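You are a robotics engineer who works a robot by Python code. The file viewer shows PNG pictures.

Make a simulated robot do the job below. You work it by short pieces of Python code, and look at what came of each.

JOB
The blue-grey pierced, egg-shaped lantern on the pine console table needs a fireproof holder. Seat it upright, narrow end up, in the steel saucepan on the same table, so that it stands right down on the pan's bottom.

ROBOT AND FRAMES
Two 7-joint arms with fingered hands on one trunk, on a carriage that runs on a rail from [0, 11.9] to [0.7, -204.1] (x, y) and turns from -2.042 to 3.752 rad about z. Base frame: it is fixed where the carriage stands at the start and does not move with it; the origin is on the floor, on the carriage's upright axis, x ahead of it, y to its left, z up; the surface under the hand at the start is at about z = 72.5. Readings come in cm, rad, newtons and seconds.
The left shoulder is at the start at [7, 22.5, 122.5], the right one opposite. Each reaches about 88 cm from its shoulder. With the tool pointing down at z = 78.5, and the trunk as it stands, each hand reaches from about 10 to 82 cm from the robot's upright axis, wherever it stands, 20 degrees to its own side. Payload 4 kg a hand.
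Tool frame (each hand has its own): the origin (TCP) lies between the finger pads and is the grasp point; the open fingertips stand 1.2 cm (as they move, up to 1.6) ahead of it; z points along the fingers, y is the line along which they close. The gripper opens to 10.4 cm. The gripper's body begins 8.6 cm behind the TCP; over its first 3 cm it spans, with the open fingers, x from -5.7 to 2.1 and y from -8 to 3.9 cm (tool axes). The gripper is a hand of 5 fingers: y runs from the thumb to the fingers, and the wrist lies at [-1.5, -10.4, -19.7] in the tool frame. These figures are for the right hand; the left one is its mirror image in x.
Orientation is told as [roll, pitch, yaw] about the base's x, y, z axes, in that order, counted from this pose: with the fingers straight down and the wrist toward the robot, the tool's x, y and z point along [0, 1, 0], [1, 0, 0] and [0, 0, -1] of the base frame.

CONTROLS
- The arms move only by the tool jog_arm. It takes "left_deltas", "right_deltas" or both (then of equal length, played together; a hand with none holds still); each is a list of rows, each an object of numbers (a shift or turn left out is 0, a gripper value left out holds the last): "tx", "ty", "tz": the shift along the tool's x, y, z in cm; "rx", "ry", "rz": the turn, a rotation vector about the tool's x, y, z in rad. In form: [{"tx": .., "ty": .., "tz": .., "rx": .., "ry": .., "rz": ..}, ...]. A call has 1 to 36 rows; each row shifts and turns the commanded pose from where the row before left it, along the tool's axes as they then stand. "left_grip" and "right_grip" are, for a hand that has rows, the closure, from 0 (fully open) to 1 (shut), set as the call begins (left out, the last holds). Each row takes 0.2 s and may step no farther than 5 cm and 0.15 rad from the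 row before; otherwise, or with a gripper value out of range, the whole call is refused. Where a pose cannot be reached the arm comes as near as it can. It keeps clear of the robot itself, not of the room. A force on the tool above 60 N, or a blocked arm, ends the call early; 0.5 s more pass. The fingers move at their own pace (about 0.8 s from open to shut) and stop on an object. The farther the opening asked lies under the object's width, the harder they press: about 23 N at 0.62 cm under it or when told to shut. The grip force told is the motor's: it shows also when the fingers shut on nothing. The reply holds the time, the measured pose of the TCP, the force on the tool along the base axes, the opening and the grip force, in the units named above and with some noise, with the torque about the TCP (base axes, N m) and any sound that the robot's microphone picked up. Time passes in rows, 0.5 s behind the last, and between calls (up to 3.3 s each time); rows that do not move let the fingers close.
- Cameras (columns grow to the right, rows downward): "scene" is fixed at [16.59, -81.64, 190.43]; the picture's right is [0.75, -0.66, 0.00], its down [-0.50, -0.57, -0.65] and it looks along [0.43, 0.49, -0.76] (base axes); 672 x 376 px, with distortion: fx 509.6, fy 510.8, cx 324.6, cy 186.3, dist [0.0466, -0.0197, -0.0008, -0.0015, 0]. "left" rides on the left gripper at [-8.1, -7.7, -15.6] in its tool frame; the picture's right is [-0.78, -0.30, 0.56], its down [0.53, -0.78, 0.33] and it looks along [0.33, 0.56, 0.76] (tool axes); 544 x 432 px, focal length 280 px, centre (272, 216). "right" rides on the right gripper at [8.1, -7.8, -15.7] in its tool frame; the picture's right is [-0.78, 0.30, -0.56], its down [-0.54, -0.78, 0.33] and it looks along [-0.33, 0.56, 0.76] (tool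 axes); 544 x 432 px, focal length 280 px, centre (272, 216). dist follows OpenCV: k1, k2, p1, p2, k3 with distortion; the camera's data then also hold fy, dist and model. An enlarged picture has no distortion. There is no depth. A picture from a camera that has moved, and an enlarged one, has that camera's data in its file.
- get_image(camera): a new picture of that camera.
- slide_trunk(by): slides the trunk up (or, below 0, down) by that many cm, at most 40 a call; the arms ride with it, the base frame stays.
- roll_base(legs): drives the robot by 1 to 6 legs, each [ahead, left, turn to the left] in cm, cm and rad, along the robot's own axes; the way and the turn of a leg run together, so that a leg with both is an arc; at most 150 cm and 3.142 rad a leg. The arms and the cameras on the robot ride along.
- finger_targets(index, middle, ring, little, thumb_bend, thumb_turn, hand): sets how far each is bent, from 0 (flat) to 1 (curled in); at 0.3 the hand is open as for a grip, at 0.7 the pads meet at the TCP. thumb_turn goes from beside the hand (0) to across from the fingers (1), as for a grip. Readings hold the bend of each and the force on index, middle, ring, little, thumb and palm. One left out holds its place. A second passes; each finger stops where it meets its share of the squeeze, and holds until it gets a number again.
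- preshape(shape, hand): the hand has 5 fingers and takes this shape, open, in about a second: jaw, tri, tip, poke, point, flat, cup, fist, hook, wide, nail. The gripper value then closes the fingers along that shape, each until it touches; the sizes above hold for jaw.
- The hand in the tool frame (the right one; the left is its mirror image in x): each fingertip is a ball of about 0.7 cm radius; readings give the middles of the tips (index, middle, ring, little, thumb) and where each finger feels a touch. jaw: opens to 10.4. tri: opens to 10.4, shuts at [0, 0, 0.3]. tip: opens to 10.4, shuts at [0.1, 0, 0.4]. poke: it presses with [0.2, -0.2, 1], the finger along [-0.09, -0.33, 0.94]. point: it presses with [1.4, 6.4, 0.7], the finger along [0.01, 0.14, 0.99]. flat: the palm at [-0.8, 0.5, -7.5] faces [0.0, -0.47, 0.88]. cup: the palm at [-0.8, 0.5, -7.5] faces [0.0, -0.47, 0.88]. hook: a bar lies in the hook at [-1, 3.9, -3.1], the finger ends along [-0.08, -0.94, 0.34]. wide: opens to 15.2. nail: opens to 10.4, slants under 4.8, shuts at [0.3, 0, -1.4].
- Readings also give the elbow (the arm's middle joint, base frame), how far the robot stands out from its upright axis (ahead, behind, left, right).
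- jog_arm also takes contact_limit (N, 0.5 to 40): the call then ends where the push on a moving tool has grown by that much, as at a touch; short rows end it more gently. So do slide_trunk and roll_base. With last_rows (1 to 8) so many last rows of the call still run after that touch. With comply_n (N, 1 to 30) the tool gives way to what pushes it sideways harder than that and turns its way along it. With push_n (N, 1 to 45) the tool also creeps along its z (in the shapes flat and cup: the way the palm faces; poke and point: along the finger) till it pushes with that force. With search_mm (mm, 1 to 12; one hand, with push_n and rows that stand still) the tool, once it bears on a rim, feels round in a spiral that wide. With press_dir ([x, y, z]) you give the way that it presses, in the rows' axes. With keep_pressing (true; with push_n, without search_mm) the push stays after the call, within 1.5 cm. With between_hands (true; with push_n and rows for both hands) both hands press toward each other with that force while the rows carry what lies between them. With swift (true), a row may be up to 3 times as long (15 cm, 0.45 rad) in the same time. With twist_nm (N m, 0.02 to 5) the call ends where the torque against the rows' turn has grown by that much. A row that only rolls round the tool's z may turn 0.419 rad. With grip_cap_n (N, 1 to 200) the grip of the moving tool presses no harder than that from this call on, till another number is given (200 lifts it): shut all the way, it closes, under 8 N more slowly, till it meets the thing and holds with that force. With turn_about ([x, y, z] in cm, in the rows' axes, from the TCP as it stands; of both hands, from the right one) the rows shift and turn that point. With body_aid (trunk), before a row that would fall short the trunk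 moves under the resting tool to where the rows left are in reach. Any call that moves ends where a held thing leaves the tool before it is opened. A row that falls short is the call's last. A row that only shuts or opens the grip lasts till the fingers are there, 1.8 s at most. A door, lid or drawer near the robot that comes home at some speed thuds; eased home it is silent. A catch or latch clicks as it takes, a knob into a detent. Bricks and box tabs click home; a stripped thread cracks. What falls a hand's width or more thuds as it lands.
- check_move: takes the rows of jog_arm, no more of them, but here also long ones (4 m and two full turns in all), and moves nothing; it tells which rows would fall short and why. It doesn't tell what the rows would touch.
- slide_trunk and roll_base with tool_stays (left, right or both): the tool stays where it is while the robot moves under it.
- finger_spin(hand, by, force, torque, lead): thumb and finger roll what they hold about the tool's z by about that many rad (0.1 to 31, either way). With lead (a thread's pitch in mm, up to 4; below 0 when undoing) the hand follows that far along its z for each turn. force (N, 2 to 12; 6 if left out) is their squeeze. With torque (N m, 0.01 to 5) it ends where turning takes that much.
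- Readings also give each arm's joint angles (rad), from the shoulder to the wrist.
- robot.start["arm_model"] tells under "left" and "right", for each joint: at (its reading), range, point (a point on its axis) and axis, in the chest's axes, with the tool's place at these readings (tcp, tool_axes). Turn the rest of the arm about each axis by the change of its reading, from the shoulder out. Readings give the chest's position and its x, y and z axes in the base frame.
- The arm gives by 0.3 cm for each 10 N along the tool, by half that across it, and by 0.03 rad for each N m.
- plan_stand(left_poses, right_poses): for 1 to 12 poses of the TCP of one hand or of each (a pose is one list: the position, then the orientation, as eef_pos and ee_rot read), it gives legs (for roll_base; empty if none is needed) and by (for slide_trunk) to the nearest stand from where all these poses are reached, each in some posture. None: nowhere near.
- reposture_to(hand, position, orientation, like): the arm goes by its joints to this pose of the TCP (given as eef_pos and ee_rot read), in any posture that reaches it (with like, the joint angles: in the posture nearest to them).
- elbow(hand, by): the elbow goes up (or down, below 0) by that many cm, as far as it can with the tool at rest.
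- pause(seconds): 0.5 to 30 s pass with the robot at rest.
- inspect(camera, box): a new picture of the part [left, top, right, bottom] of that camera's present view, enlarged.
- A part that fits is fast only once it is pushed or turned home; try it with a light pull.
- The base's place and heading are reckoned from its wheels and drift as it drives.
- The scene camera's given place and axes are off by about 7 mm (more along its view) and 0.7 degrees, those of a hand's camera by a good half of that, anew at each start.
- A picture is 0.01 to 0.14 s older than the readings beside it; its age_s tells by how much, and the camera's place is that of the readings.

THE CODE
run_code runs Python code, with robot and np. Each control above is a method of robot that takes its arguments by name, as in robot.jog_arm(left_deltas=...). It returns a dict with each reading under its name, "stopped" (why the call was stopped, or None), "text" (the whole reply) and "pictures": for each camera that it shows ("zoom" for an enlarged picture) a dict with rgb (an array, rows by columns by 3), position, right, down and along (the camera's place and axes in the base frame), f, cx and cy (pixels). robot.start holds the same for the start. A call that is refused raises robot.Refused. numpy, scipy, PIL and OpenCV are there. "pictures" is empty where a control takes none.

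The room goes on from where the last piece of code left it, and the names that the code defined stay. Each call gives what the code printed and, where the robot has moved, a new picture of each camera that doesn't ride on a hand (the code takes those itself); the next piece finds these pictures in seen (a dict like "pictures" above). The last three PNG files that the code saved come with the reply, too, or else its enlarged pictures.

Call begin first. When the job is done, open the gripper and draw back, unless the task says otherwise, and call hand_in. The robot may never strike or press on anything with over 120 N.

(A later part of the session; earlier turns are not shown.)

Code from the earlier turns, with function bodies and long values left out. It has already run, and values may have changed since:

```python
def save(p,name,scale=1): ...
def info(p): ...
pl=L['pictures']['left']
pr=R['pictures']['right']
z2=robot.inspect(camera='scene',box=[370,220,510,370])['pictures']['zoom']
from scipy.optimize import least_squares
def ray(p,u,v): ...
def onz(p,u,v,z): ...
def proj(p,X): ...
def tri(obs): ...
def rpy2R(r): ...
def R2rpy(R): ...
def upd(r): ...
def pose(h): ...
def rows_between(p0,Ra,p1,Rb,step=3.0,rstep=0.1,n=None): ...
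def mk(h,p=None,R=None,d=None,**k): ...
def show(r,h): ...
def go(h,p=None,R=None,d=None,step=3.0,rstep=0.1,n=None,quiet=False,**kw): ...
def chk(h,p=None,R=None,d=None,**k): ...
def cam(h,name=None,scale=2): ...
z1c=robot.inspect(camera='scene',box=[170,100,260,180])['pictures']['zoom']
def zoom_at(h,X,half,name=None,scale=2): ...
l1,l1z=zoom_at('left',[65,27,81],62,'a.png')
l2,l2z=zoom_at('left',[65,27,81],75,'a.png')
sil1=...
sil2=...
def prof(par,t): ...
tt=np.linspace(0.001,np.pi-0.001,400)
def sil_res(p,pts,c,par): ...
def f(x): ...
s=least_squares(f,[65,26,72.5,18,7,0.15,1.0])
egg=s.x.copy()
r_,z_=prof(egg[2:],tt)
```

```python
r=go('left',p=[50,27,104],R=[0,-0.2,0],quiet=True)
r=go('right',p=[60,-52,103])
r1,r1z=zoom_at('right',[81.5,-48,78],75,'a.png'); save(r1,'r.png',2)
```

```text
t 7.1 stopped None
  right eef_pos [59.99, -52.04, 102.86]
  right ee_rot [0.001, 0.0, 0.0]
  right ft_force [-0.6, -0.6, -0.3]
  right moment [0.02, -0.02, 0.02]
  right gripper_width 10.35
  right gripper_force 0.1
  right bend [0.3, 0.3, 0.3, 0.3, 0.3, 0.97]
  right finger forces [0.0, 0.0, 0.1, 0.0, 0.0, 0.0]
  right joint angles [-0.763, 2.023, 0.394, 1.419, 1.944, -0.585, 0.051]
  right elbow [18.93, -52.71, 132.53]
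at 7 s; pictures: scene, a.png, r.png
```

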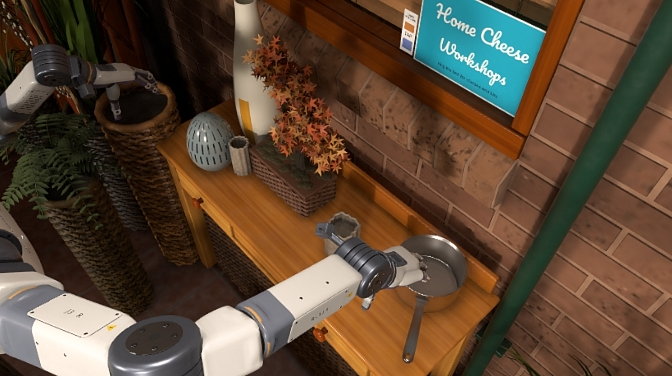

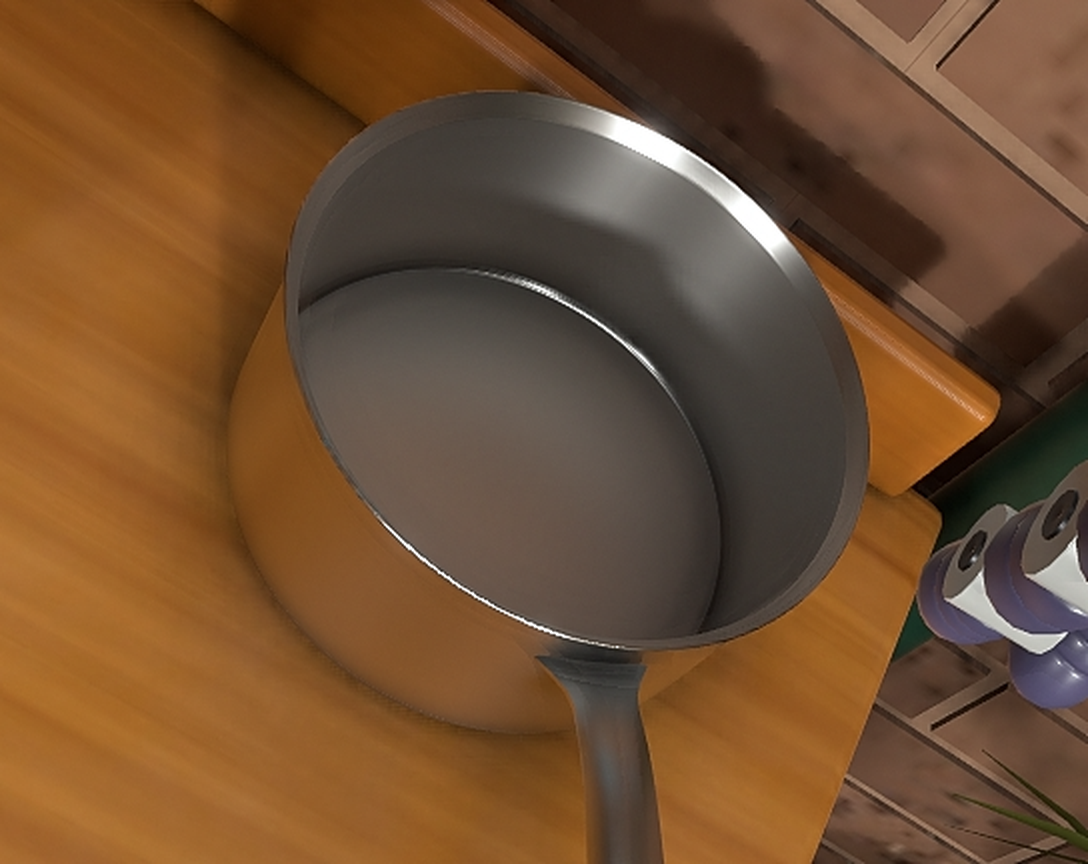

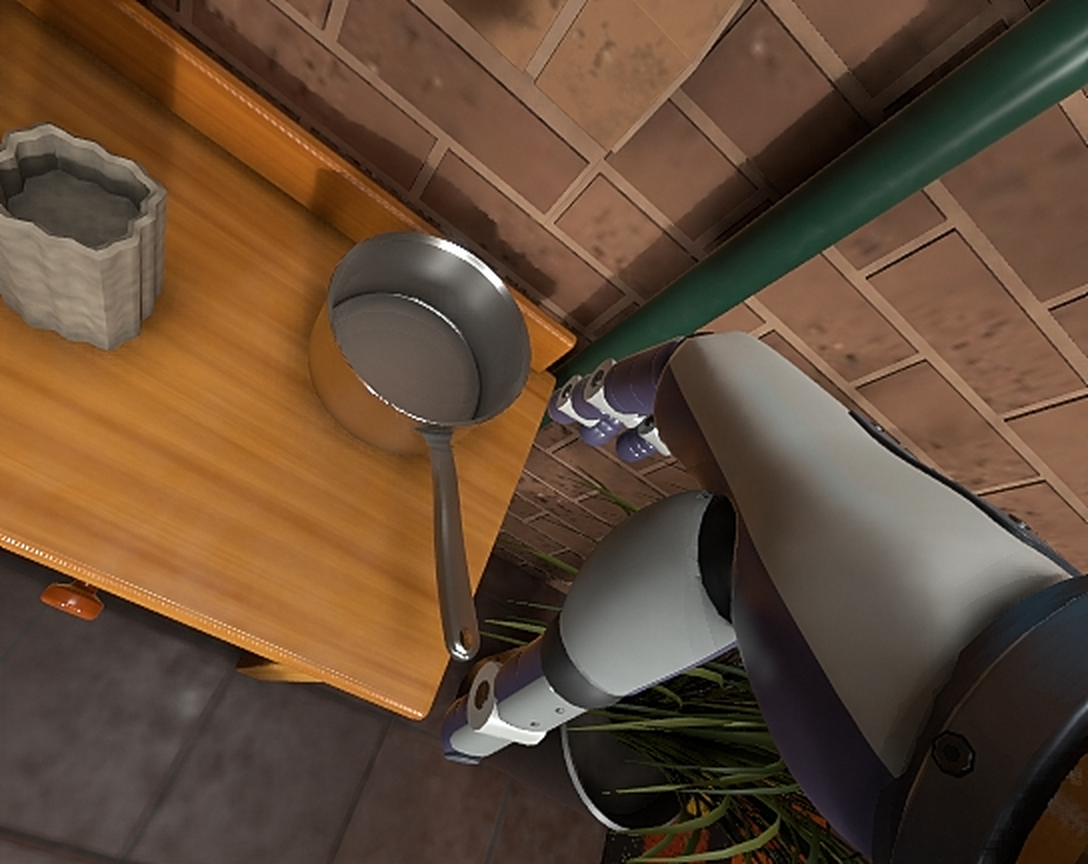

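```python
r=go('right',p=[58,-38,100],R=[0,-0.3,-0.45])
r2,r2z=zoom_at('right',[81.5,-48,78],75,'a.png'); save(r2,'r.png',2)
```

```text
t 8.8 stopped None
  right eef_pos [57.83, -37.98, 100.07]
  right ee_rot [0.002, -0.304, -0.453]
  right ft_force [0.1, 0.7, 0.0]
  right moment [0.02, 0.01, -0.02]
  right gripper_width 10.4
  right gripper_force 0.1
  right bend [0.3, 0.3, 0.3, 0.3, 0.3, 0.97]
  right finger forces [0.0, 0.1, 0.0, 0.0, 0.0, 0.0]
  right joint angles [-0.881, 2.154, 0.466, 2.046, 0.546, -1.011, 1.948]
  right elbow [23.09, -50.21, 133.54]
at 9 s; pictures: scene, a.png, r.png
```

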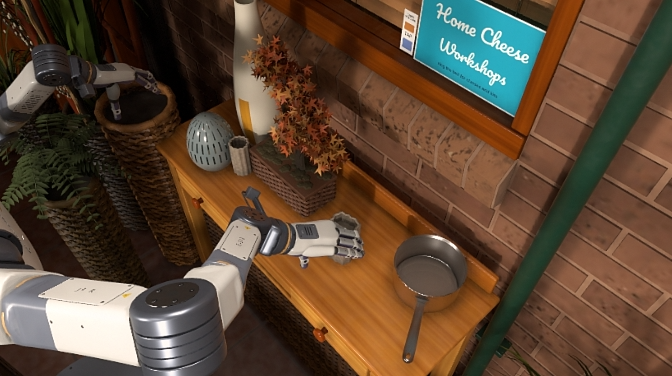

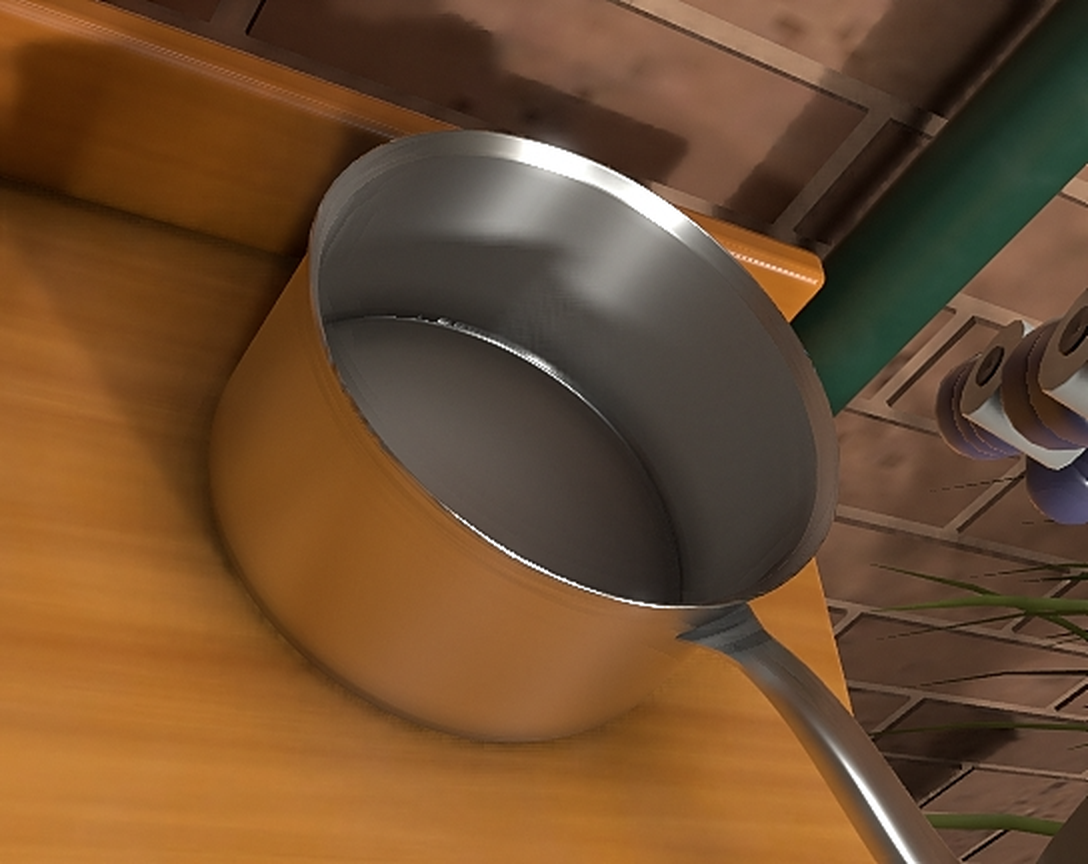

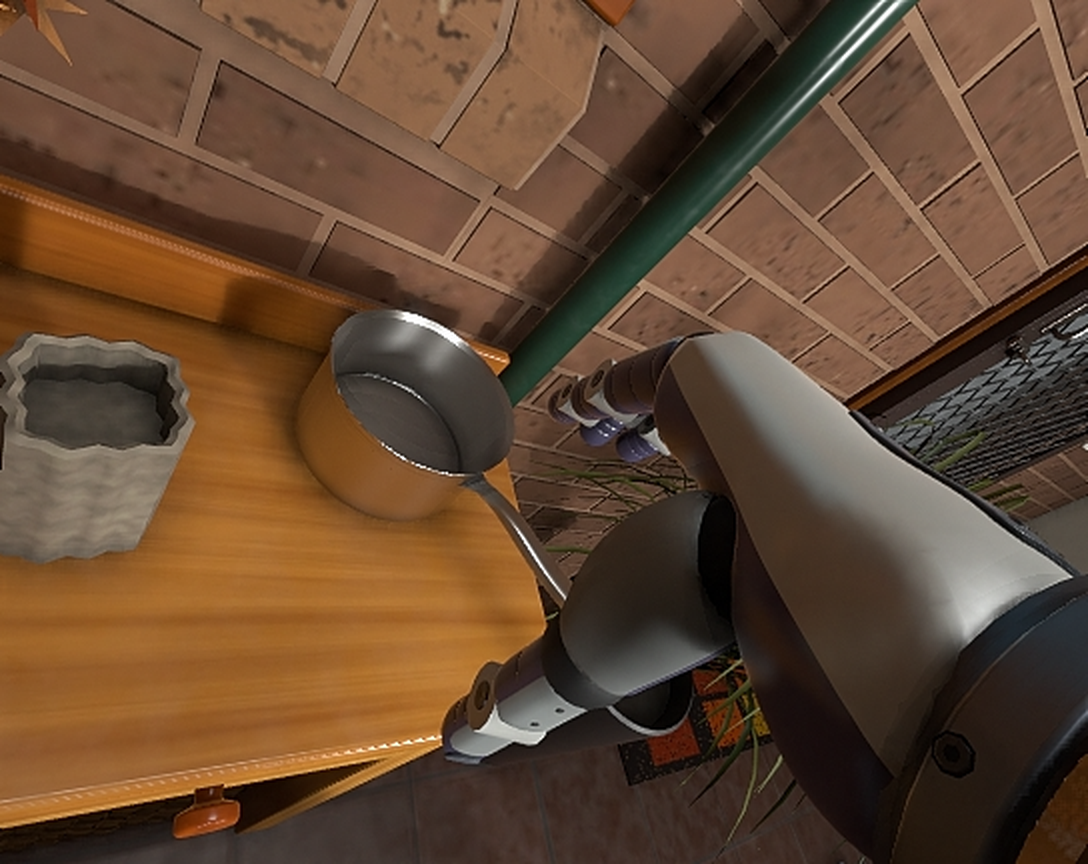

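```python
rim1=np.array([(286,280),(300,210),(345,145),(420,102),(500,90),(600,107),(700,160),(780,228),(840,320),(868,420),(862,500),(830,575),(770,625),(700,646),(620,647),(540,628),(450,582),(370,508),(315,425),(290,345)])/2
rim2=np.array([(308,250),(322,195),(365,152),(430,131),(500,132),(580,153),(660,193),(740,260),(800,338),(832,420),(836,490),(815,555),(770,592),(700,607),(620,599),(530,567),(440,506),(370,427),(325,340)])/2
def circ_res(p,pts,c):
    return [np.linalg.norm(onz(p,u,v,c[2])[:2]-c[:2])-c[3] for u,v in pts]
s=least_squares(lambda c:np.array(circ_res(r1z,rim1,c)+circ_res(r2z,rim2,c)),[81,-48,82,9]); print('rim',s.x,np.std(s.fun)); pan=s.x.copy()
b1=np.array([(300,312),(350,282),(420,268),(500,274),(580,312),(650,365),(700,445),(720,530),(708,610)])/2
b2=np.array([(330,322),(390,316),(470,330),(540,365),(600,415),(650,480),(678,550),(682,595)])/2
s=least_squares(lambda c:np.array(circ_res(r1z,b1,c)+circ_res(r2z,b2,c)),[81,-48,73,8]); print('bottom',s.x,np.std(s.fun))
s=least_squares(lambda c:np.array(circ_res(r1z,b1,[pan[0],pan[1],*c])+circ_res(r2z,b2,[pan[0],pan[1],*c])),[73,8]); print('bottom',s.x,np.std(s.fun))
print('sill low corner',tri([(r1,608/2,152/2),(r2,516/2,190/2),(pr,783/2,274/2)]))
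print('sill up corner',tri([(r1,692/2,72/2),(r2,584/2,112/2),(pr,878/2,222/2)]))
print('sill top',tri([(r2,603/2,30/2),(pr,922/2,160/2)]))
print('wall pt',tri([(r1,548/2,220/2),(r2,447/2,262/2),(pr,704/2,316/2)]))
print('backboard corner',tri([(r1z,988/2,420/2),(r2z,818/2,285/2)]))
print('table corner',tri([(r1,422/2,718/2),(pr,630/2,735/2)]))
print('handle end', tri([(r1,464/2,639/2),(z2,255,342)]))
r=upd(robot.preshape(shape='wide',hand='left')); print(r['left_fingertips'],r['left_bend'],r['left_gripper_width'])
l3=cam('left','l.png')
z=robot.inspect(camera='scene',box=[60,30,230,130])['pictures']['zoom']; save(z,'z.png',2)
```

```text
rim [ 82.29 -47.96  81.49   8.92] 0.08647242812728576
bottom [ 82.36 -48.07  72.57   8.27] 0.11570718704993163
bottom [72.72  8.22] 0.12746244035299048
sill low corner (array([ 95.56, -50.75,  95.21]), [array([ 0.5, -0.5]), array([ 0.9, -0.8]), array([-1.6,  0.8])])
sill up corner (array([ 95.3 , -51.27, 103.79]), [array([ 2. , -2.3]), array([ 1.1, -1.3]), array([-3.5,  2.4])])
sill top (array([101.58, -51.8 , 108.04]), [array([0.4, 0.3]), array([-0.2, -0.3])])
wall pt (array([ 98.88, -51.45,  83.82]), [array([-0.4,  1.2]), array([ 2.5, -1.2]), array([-2.1, -0.6])])
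backboard corner (array([ 92.35, -60.84,  78.75]), [array([-1.2,  2.7]), array([ 0.1, -2.7])])
table corner (array([ 56.41, -63.12,  72.47]), [array([-0.1,  0.3]), array([ 0. , -0.2])])
handle end (array([ 60.51, -59.88,  81.62]), [array([-2.3,  2.8]), array([ 4.5, -3. ])])
[[-0.58, 8.25, -1.42], [1.17, 8.15, -1.15], [2.74, 8.17, -1.57], [4.48, 7.5, -3.5], [-0.01, -8.3, -1.39]] [0.15, 0.17, 0.14, 0.03, 0.0, 1.0] 15.07
at 10 s; pictures: scene, l.png, z.png
```

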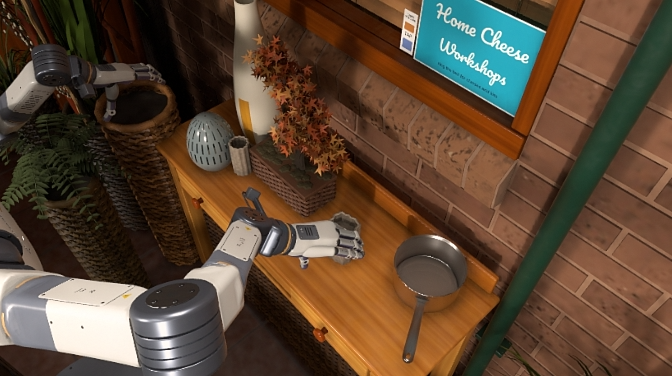

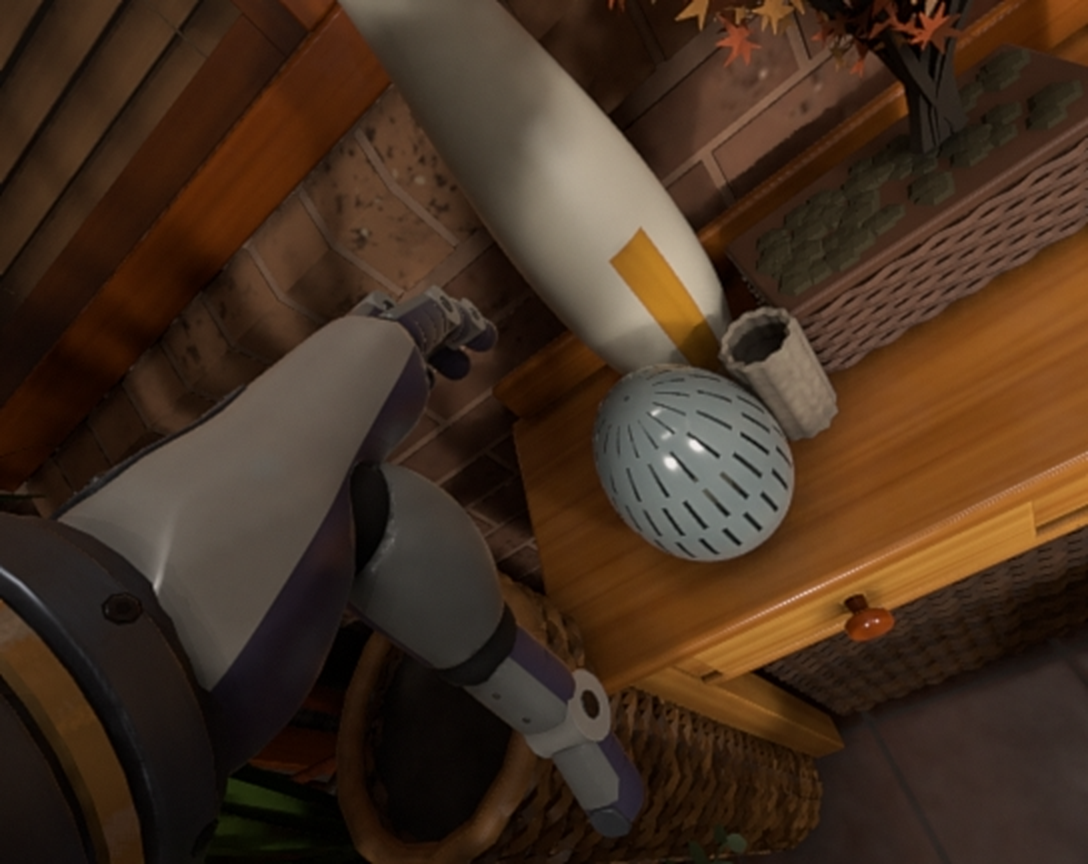

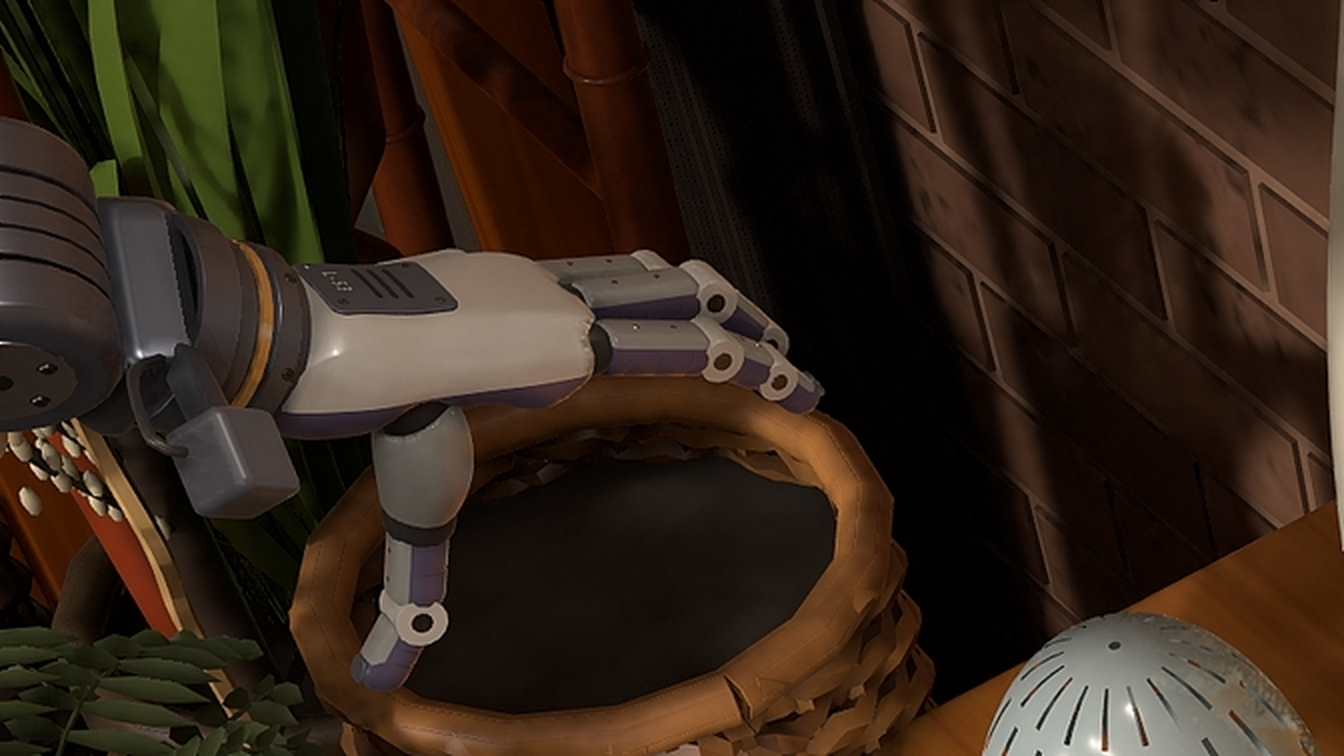

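```python
for g in [0.1,0.2,0.3,0.4,0.0]:
    r=upd(robot.jog_arm(left_deltas=[{}],left_grip=g)); print(g,r['left_gripper_width'],r['left_fingertips'],r['left_bend'])
    if g==0.2:
        z=robot.inspect(camera='scene',box=[60,30,230,130])['pictures']['zoom']; save(z,'z.png',2); zh=z; poseh=pose('left')
# tall vase
def lineres(p,pts,c,rf):
    out=[]
    zz=np.linspace(73,125,200)
    for u,v in pts:
        o,d=ray(p,u,v); s=(zz-o[2])/d[2]; P=o[None,:2]+s[:,None]*d[None,:2]
        out.append(np.min(np.linalg.norm(P-c,axis=1)-rf(zz)))
    return out
v1=np.array([(250,0),(300,75),(360,150),(440,240),(500,300),(580,358),(440,0),(520,75),(590,155),(640,220),(670,280)])/2
v2=np.array([(440,0),(490,100),(540,200),(590,290),(630,345),(560,0),(640,85),(720,180),(770,250),(795,305)])/2
def f(x):
    rf=lambda z: x[2]+x[3]*((z-90)/10)+x[4]*((z-90)/10)**2+x[5]*((z-90)/10)**3
    return np.array(lineres(l1,v1,x[:2],rf)+lineres(l2,v2,x[:2],rf))
s=least_squares(f,[84,22,7,0,-0.3,0]); print(s.x,s.fun)
```

```text
0.1 13.8 [[-0.55, 7.48, -0.78], [1.18, 7.5, -0.69], [2.8, 7.68, -1.02], [4.26, 6.9, -2.9], [0.02, -7.49, -0.82]] [0.21, 0.21, 0.19, 0.12, 0.0, 1.0]
0.2 12.25 [[-0.62, 6.64, -0.24], [1.06, 6.84, -0.17], [2.6, 6.86, -0.53], [4.24, 6.36, -2.26], [-0.07, -6.79, -0.39]] [0.26, 0.25, 0.24, 0.22, 0.0, 1.0]
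0.3 10.55 [[-0.59, 5.72, 0.3], [1.1, 6.08, 0.28], [2.63, 6.15, -0.02], [4.31, 5.83, -2.01], [-0.06, -6.12, 0.14]] [0.3, 0.3, 0.29, 0.28, 0.34, 0.97]
0.4 9.33 [[-0.63, 4.83, 0.61], [1.07, 5.24, 0.36], [2.69, 5.22, -0.02], [4.33, 5.27, -1.7], [0.0, -5.2, 0.3]] [0.35, 0.35, 0.35, 0.35, 0.35, 0.98]
0.0 15.21 [[-0.6, 8.16, -1.56], [1.09, 8.28, -1.27], [2.68, 8.32, -1.68], [4.51, 7.63, -3.67], [-0.03, -8.25, -1.54]] [0.14, 0.16, 0.13, 0.0, 0.0, 1.0]
[84.01 22.92  6.94 -0.23 -0.66  0.08] [-0.29  0.06  0.   -0.17 -0.15  0.02 -0.09 -0.03 -0.21 -0.03  0.02  0.16
 -0.05  0.22  0.16  0.04  0.11  0.06  0.05  0.21 -0.11]
at 17 s; pictures: scene, z.png
```

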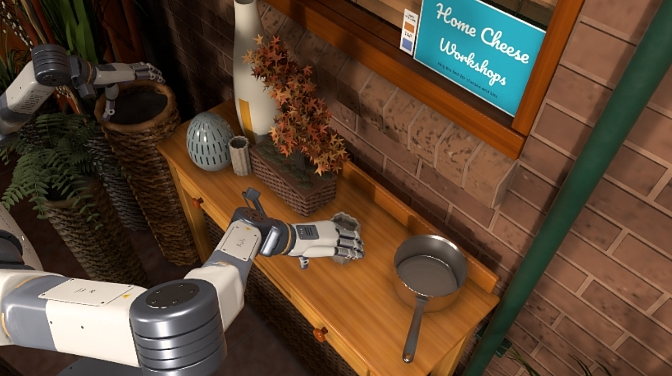

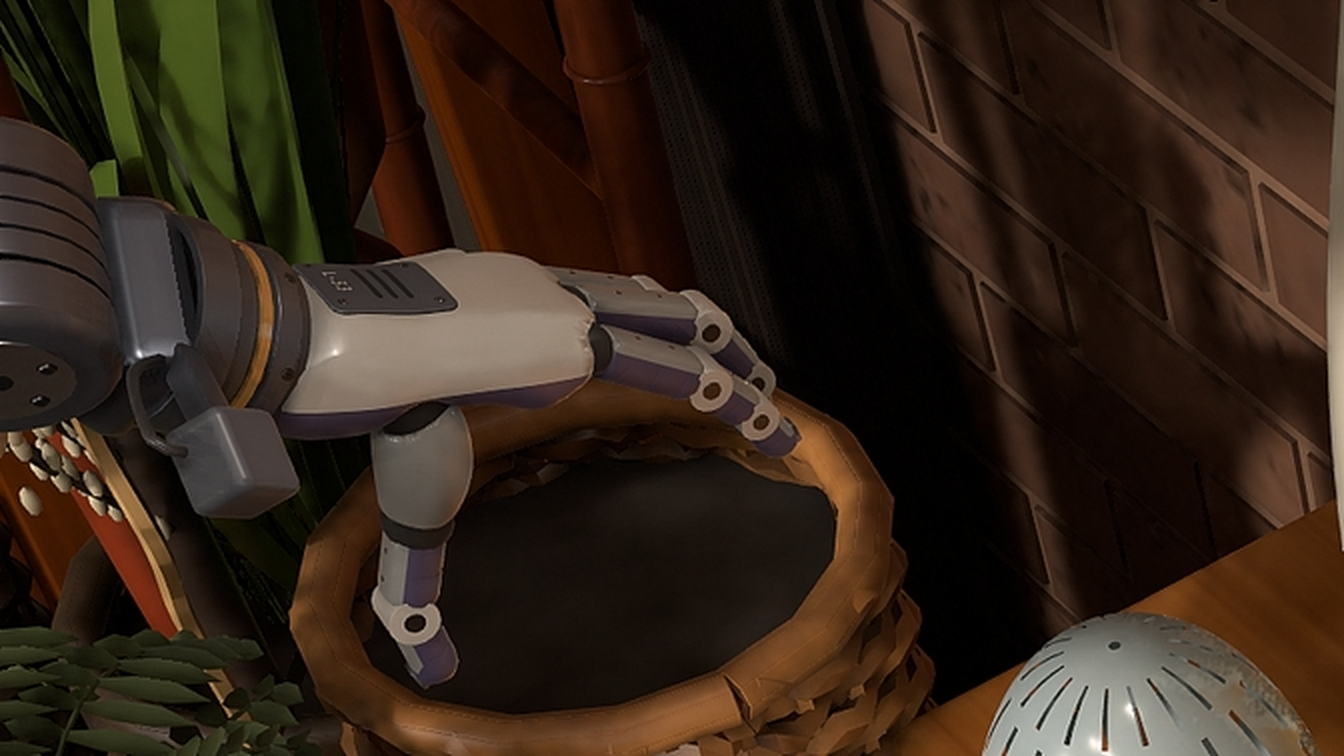

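```python
def to_tool(p,ph,u,v,xt):
    P,R=ph; o,d=ray(p,u,v); o=R.T@(o-P); d=R.T@d; return o+d*(xt-o[0])/d[0]
for nm,u,v,xt in [('idx tip',778,440,-0.6),('idx DIP',762,423,-1.4),('idx PIP',712,391,-1.5),('idx MCP',598,349,-1.4),('palm edge',545,408,-1),('palm edge2',480,407,-1),('th tip',432,665,0),('th IP',413,623,-0.9),('th MCP',418,530,-0.5),('th base',420,425,-0.5),('th inner',472,460,0),('th inner2',445,560,0),('mid PIP',711,331,0.2)]:
    print(nm,to_tool(zh,poseh,u/2,v/2,xt))
print(robot.plan_stand(left_poses=[[82.3,-48,84,0,0,0],[82.3,-48,96,0,0,0]])['text'])
```

```text
idx tip [-0.6   4.92 -1.25]
idx DIP [-1.4   4.6  -2.89]
idx PIP [-1.5   3.68 -5.22]
idx MCP [-1.4   1.24 -9.03]
palm edge [-1.   -1.17 -7.97]
palm edge2 [-1.   -2.87 -9.39]
th tip [ 0.   -8.84 -1.22]
th IP [-0.9  -8.58 -3.81]
th MCP [-0.5  -6.67 -6.42]
th base [-0.5 -4.7 -9.7]
th inner [ 0.   -3.92 -7.1 ]
th inner2 [ 0.   -6.48 -4.44]
mid PIP [ 0.2   5.01 -5.89]
legs: [[0.13, -37.15, 0.0], [0.0, 0.0, -1.047]]
by: -10.0
at 17 s; pictures: scene
```

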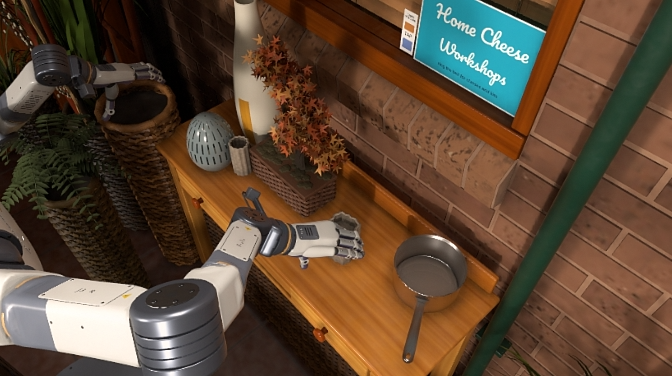

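```python
E=np.array([67.25,26.45])
Rg=rpy2R([0,0,0.4])
Pg=np.array([*E,84.0])-Rg[:,0]*0.55
print(Pg)
chk('left',p=Pg,R=Rg)
chk('left',p=Pg+[0,0,12],R=Rg)
r=go('left',p=Pg+[0,0,11],R=Rg,step=2.0,contact_limit=8)
l4=cam('left','l.png')
z=robot.inspect(camera='scene',box=[130,70,290,180])['pictures']['zoom']; save(z,'z.png',2)
```

```text
[67.46 25.94 84.  ]
every row is in reach
left fingertips at the last pose, as now bent (base frame): [[75.3, 28.5, 85.6], [74.7, 30.1, 85.4], [74.1, 31.5, 85.8], [72.8, 32.9, 87.7], [59.8, 22.7, 85.6]]
every row is in reach
left fingertips at the last pose, as now bent (base frame): [[75.3, 28.4, 97.6], [74.7, 30.0, 97.4], [74.1, 31.5, 97.8], [72.7, 32.9, 99.7], [59.8, 22.6, 97.6]]
t 24.9 stopped None
  left eef_pos [67.43, 25.82, 95.07]
  left ee_rot [0.004, 0.002, 0.397]
  left ft_force [0.1, -0.5, -0.6]
  left moment [0.02, 0.0, -0.01]
  left gripper_width 15.21
  left gripper_force 0.0
  left bend [0.14, 0.16, 0.13, 0.0, 0.0, 1.0]
  left finger forces [0.1, 0.0, 0.1, 0.0, 0.0, 0.0]
  left joint angles [0.784, 0.391, -0.463, 1.508, 0.209, -1.597, 0.724]
  left elbow [30.5, 34.57, 101.02]
at 25 s; pictures: scene, l.png, z.png
```

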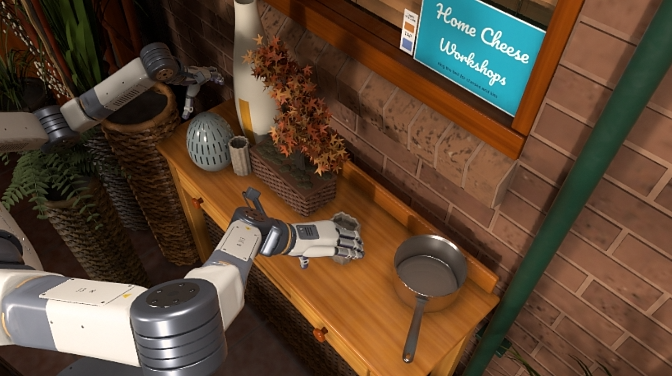

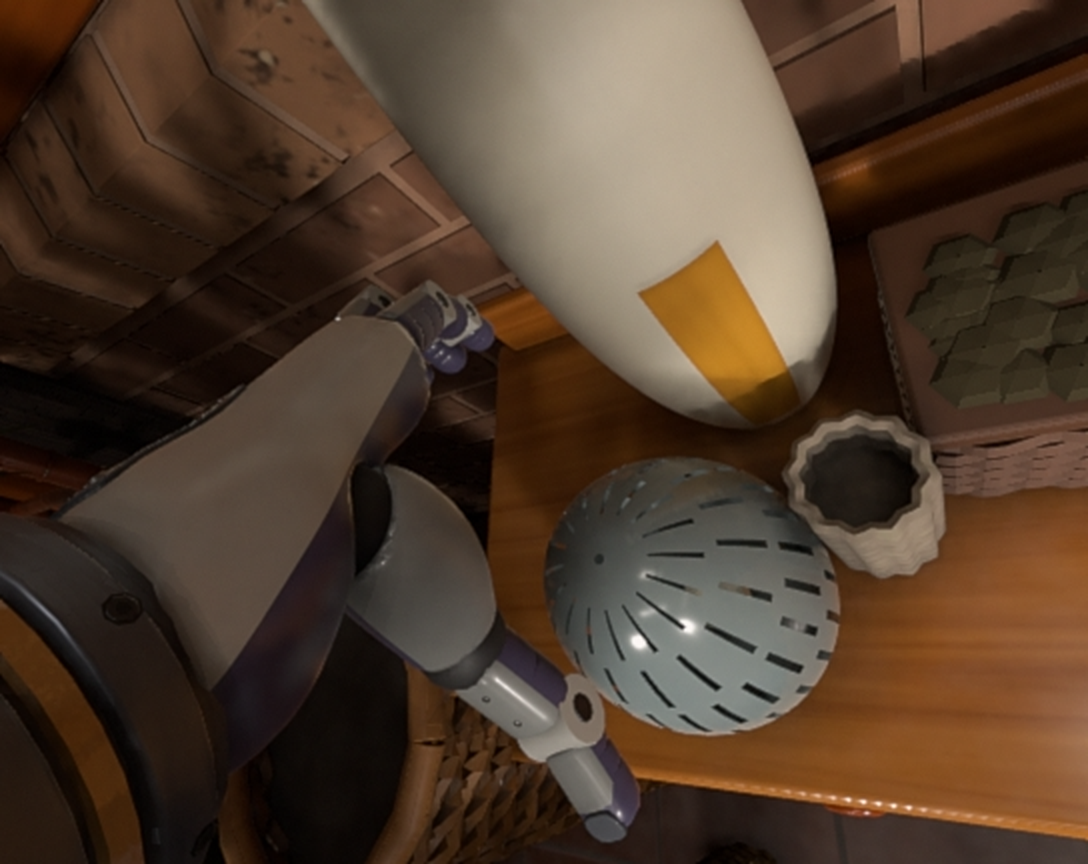

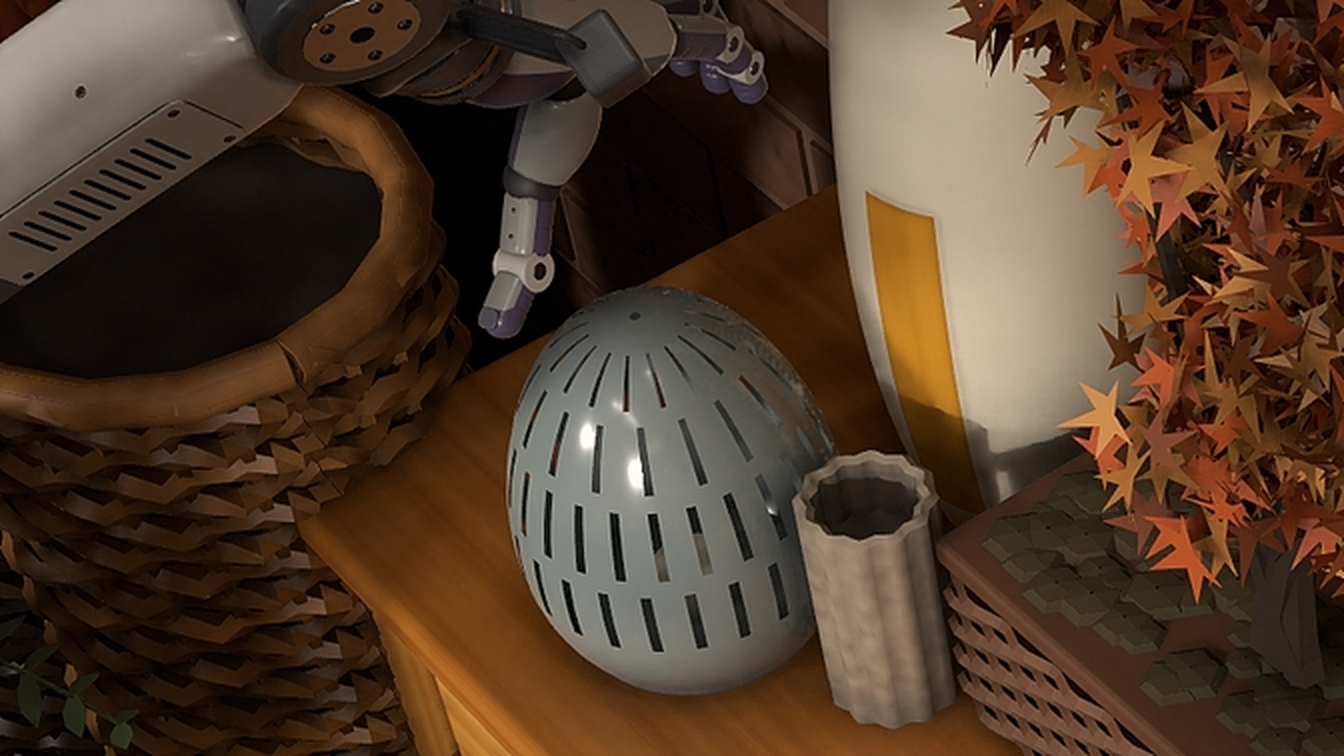

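```python
X,res=tri([(l2z,322/2,77/2),(l1z,346/2,210/2),(l4,599/2,558/2),(l3,627/2,398/2)]); print(X,res)
Pg=np.array([X[0],X[1],84.0])-Rg[:,0]*0.55
r=go('left',p=Pg+[0,0,3.5],R=Rg,step=1.0,contact_limit=3)
l5=cam('left','l.png')
print(proj(l5,X)*2)
z=robot.inspect(camera='scene',box=[130,70,290,180])['pictures']['zoom']; save(z,'z.png',2)
```

```text
[67.45 26.44 90.05] [array([ 5.2, -0.7]), array([-3.2, -2.4]), array([-0.4,  0.9]), array([-0.6,  0.7])]
t 28.3 stopped None
  left eef_pos [67.75, 25.77, 87.46]
  left ee_rot [-0.004, -0.002, 0.397]
  left ft_force [-0.4, 0.3, 0.1]
  left moment [-0.01, -0.02, -0.03]
  left gripper_width 15.21
  left gripper_force 0.0
  left bend [0.14, 0.16, 0.13, 0.0, 0.0, 1.0]
  left finger forces [0.0, 0.0, 0.1, 0.0, 0.0, 0.1]
  left joint angles [0.686, 0.386, -0.494, 1.415, 0.169, -1.41, 0.768]
  left elbow [28.89, 34.4, 99.06]
[[483.18 526.66]]
at 28 s; pictures: scene, l.png, z.png
```

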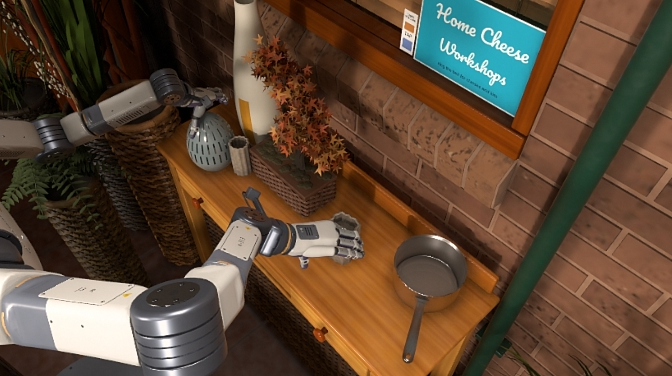

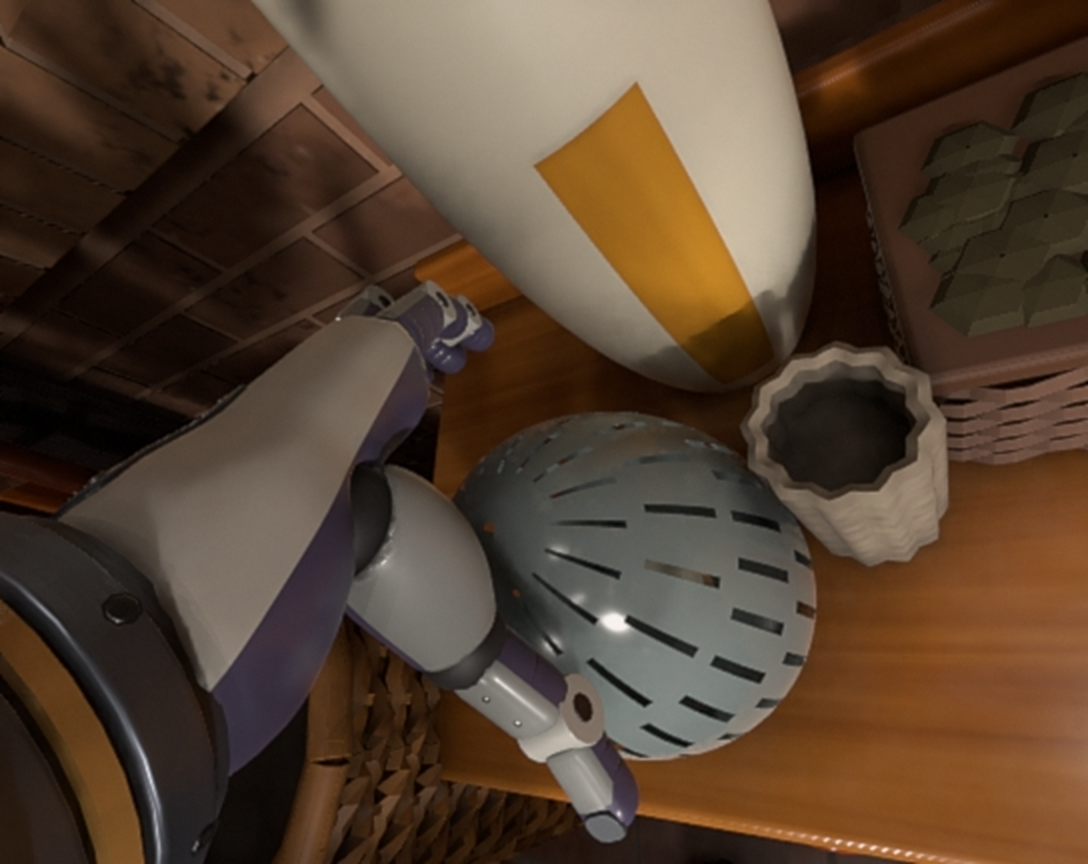

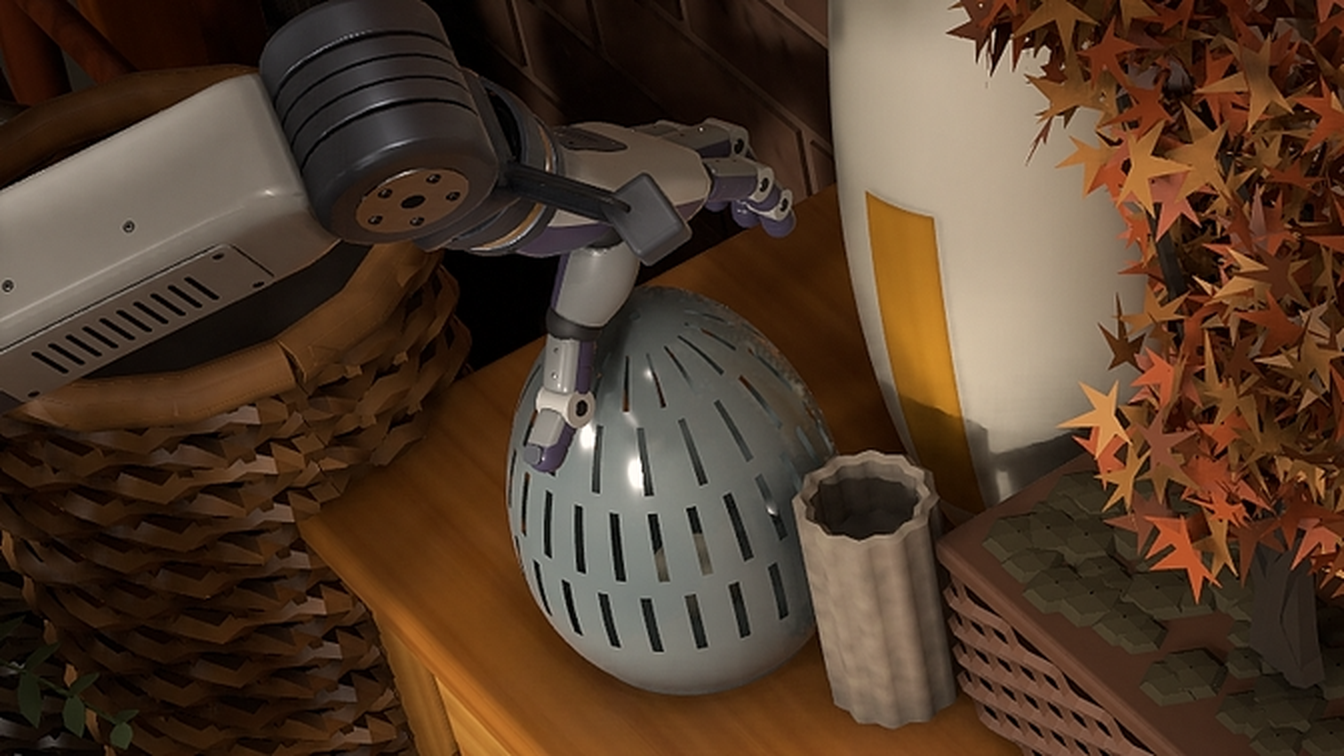

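```python
r=go('left',p=Pg+[0,0,-1.0],R=Rg,step=0.2,contact_limit=2)
print(r['text'].split('right_eef_pos')[0])
l6=cam('left','l.png')
z=robot.inspect(camera='scene',box=[130,70,290,180])['pictures']['zoom']; save(z,'z.png',2)
```

```text
t 32.7 stopped stopped in row 20 (left hand): the force on the tool changed by as much as was asked; the commanded pose now lies on the row's line, as far along as the tool got
  left eef_pos [67.69, 26.03, 84.29]
  left ee_rot [-0.004, -0.002, 0.397]
  left ft_force [-1.2, 0.3, 0.5]
  left moment [-0.04, -0.01, -0.02]
  left gripper_width 15.21
  left gripper_force 0.1
  left bend [0.14, 0.16, 0.13, 0.0, 0.0, 1.0]
  left finger forces [0.0, 0.0, 0.0, 0.0, 0.8, 0.0]
  left joint angles [0.648, 0.377, -0.499, 1.37, 0.147, -1.333, 0.78]
  left elbow [27.24, 34.18, 97.88]
time_s: 32.7
left_eef_pos: [67.69, 26.03, 84.29]
left_ee_rot: [-0.004, -0.002, 0.397]
left_ft_force: [-1.2, 0.3, 0.5]
left_moment: [-0.04, -0.01, -0.02]
left_gripper_width: 15.21
left_gripper_force: 0.1
left_shape: wide
left_bend: [0.14, 0.16, 0.13, 0.0, 0.0, 1.0]
left_finger forces: [0.0, 0.0, 0.0, 0.0, 0.8, 0.0]
left_fingertips: [[-0.6, 8.16, -1.56], [1.06, 8.42, -1.32], [2.68, 8.32, -1.68], [4.6, 7.75, -3.72], [-0.01, -8.37, -1.47]]
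left_touch: [-, -, -, -, [0.31, -4.49, -3.94]]
left_joint angles: [0.648, 0.377, -0.499, 1.37, 0.147, -1.333, 0.78]
left_elbow: [27.24, 34.18, 97.88]
at 33 s; pictures: scene, l.png, z.png
```

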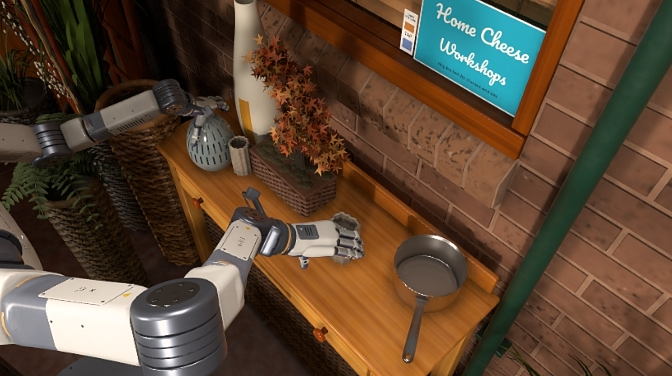

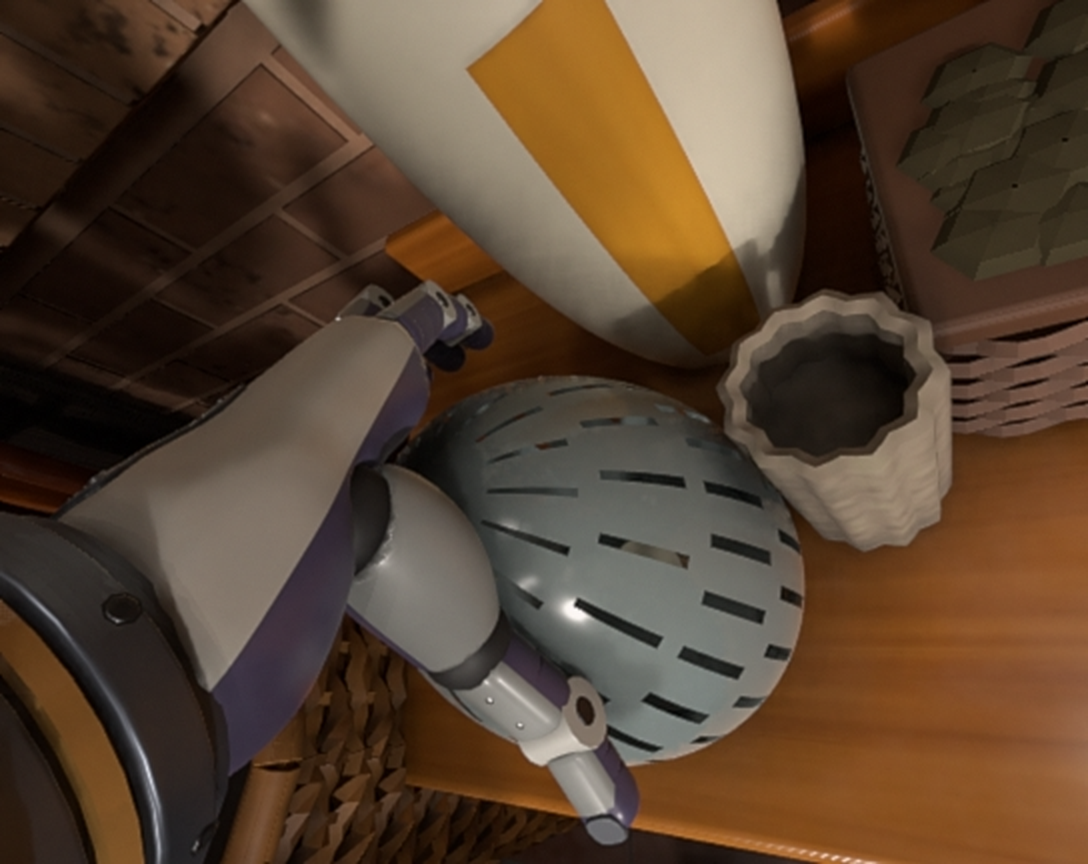

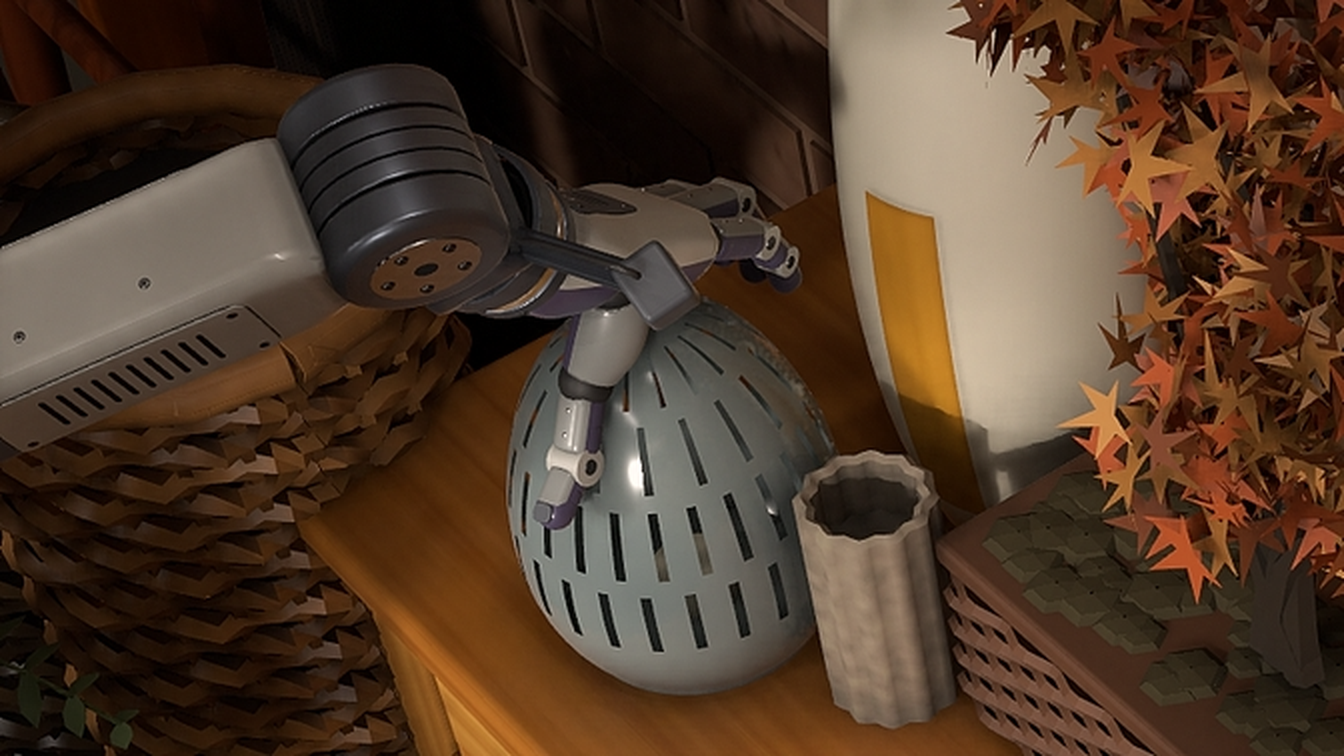

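```python
def brief(r,h='left'):
    print('t',r['time_s'],'stopped',r['stopped'])
    for ln in r['text'].split('\n'):
        if ln.startswith(h+'_') and not any(k in ln for k in ['joint','elbow','shape']): print('  ',ln)
        elif not ln.startswith(('left','right','time_s','trunk','robot x','stands','chest','stopped')): print('  *',ln)
r=upd(robot.jog_arm(left_deltas=[{'ty':-0.35}]*2))
r=upd(robot.jog_arm(left_deltas=[{'tz':0.15}]*12,contact_limit=2)); brief(r)
l6=cam('left','l.png')
z=robot.inspect(camera='scene',box=[130,70,290,180])['pictures']['zoom']; save(z,'z.png',2)
```

```text
t 35.5 stopped stopped in row 7 (left hand): the force on the tool changed by as much as was asked; the commanded pose now lies on the row's line, as far along as the tool got
   left_eef_pos: [66.92, 25.67, 83.72]
   left_ee_rot: [-0.002, -0.003, 0.398]
   left_ft_force: [-0.9, -1.7, 0.7]
   left_moment: [0.03, 0.01, 0.01]
   left_gripper_width: 15.21
   left_gripper_force: 0.1
   left_bend: [0.14, 0.16, 0.13, 0.0, 0.0, 1.0]
   left_finger forces: [0.0, 0.0, 0.0, 0.0, 1.4, 0.0]
   left_fingertips: [[-0.6, 8.16, -1.56], [1.06, 8.42, -1.32], [2.68, 8.32, -1.68], [4.6, 7.75, -3.72], [-0.03, -8.38, -1.59]]
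   left_touch: [-, -, -, -, [0.49, -3.79, -4.61]]
at 36 s; pictures: scene, l.png, z.png
```

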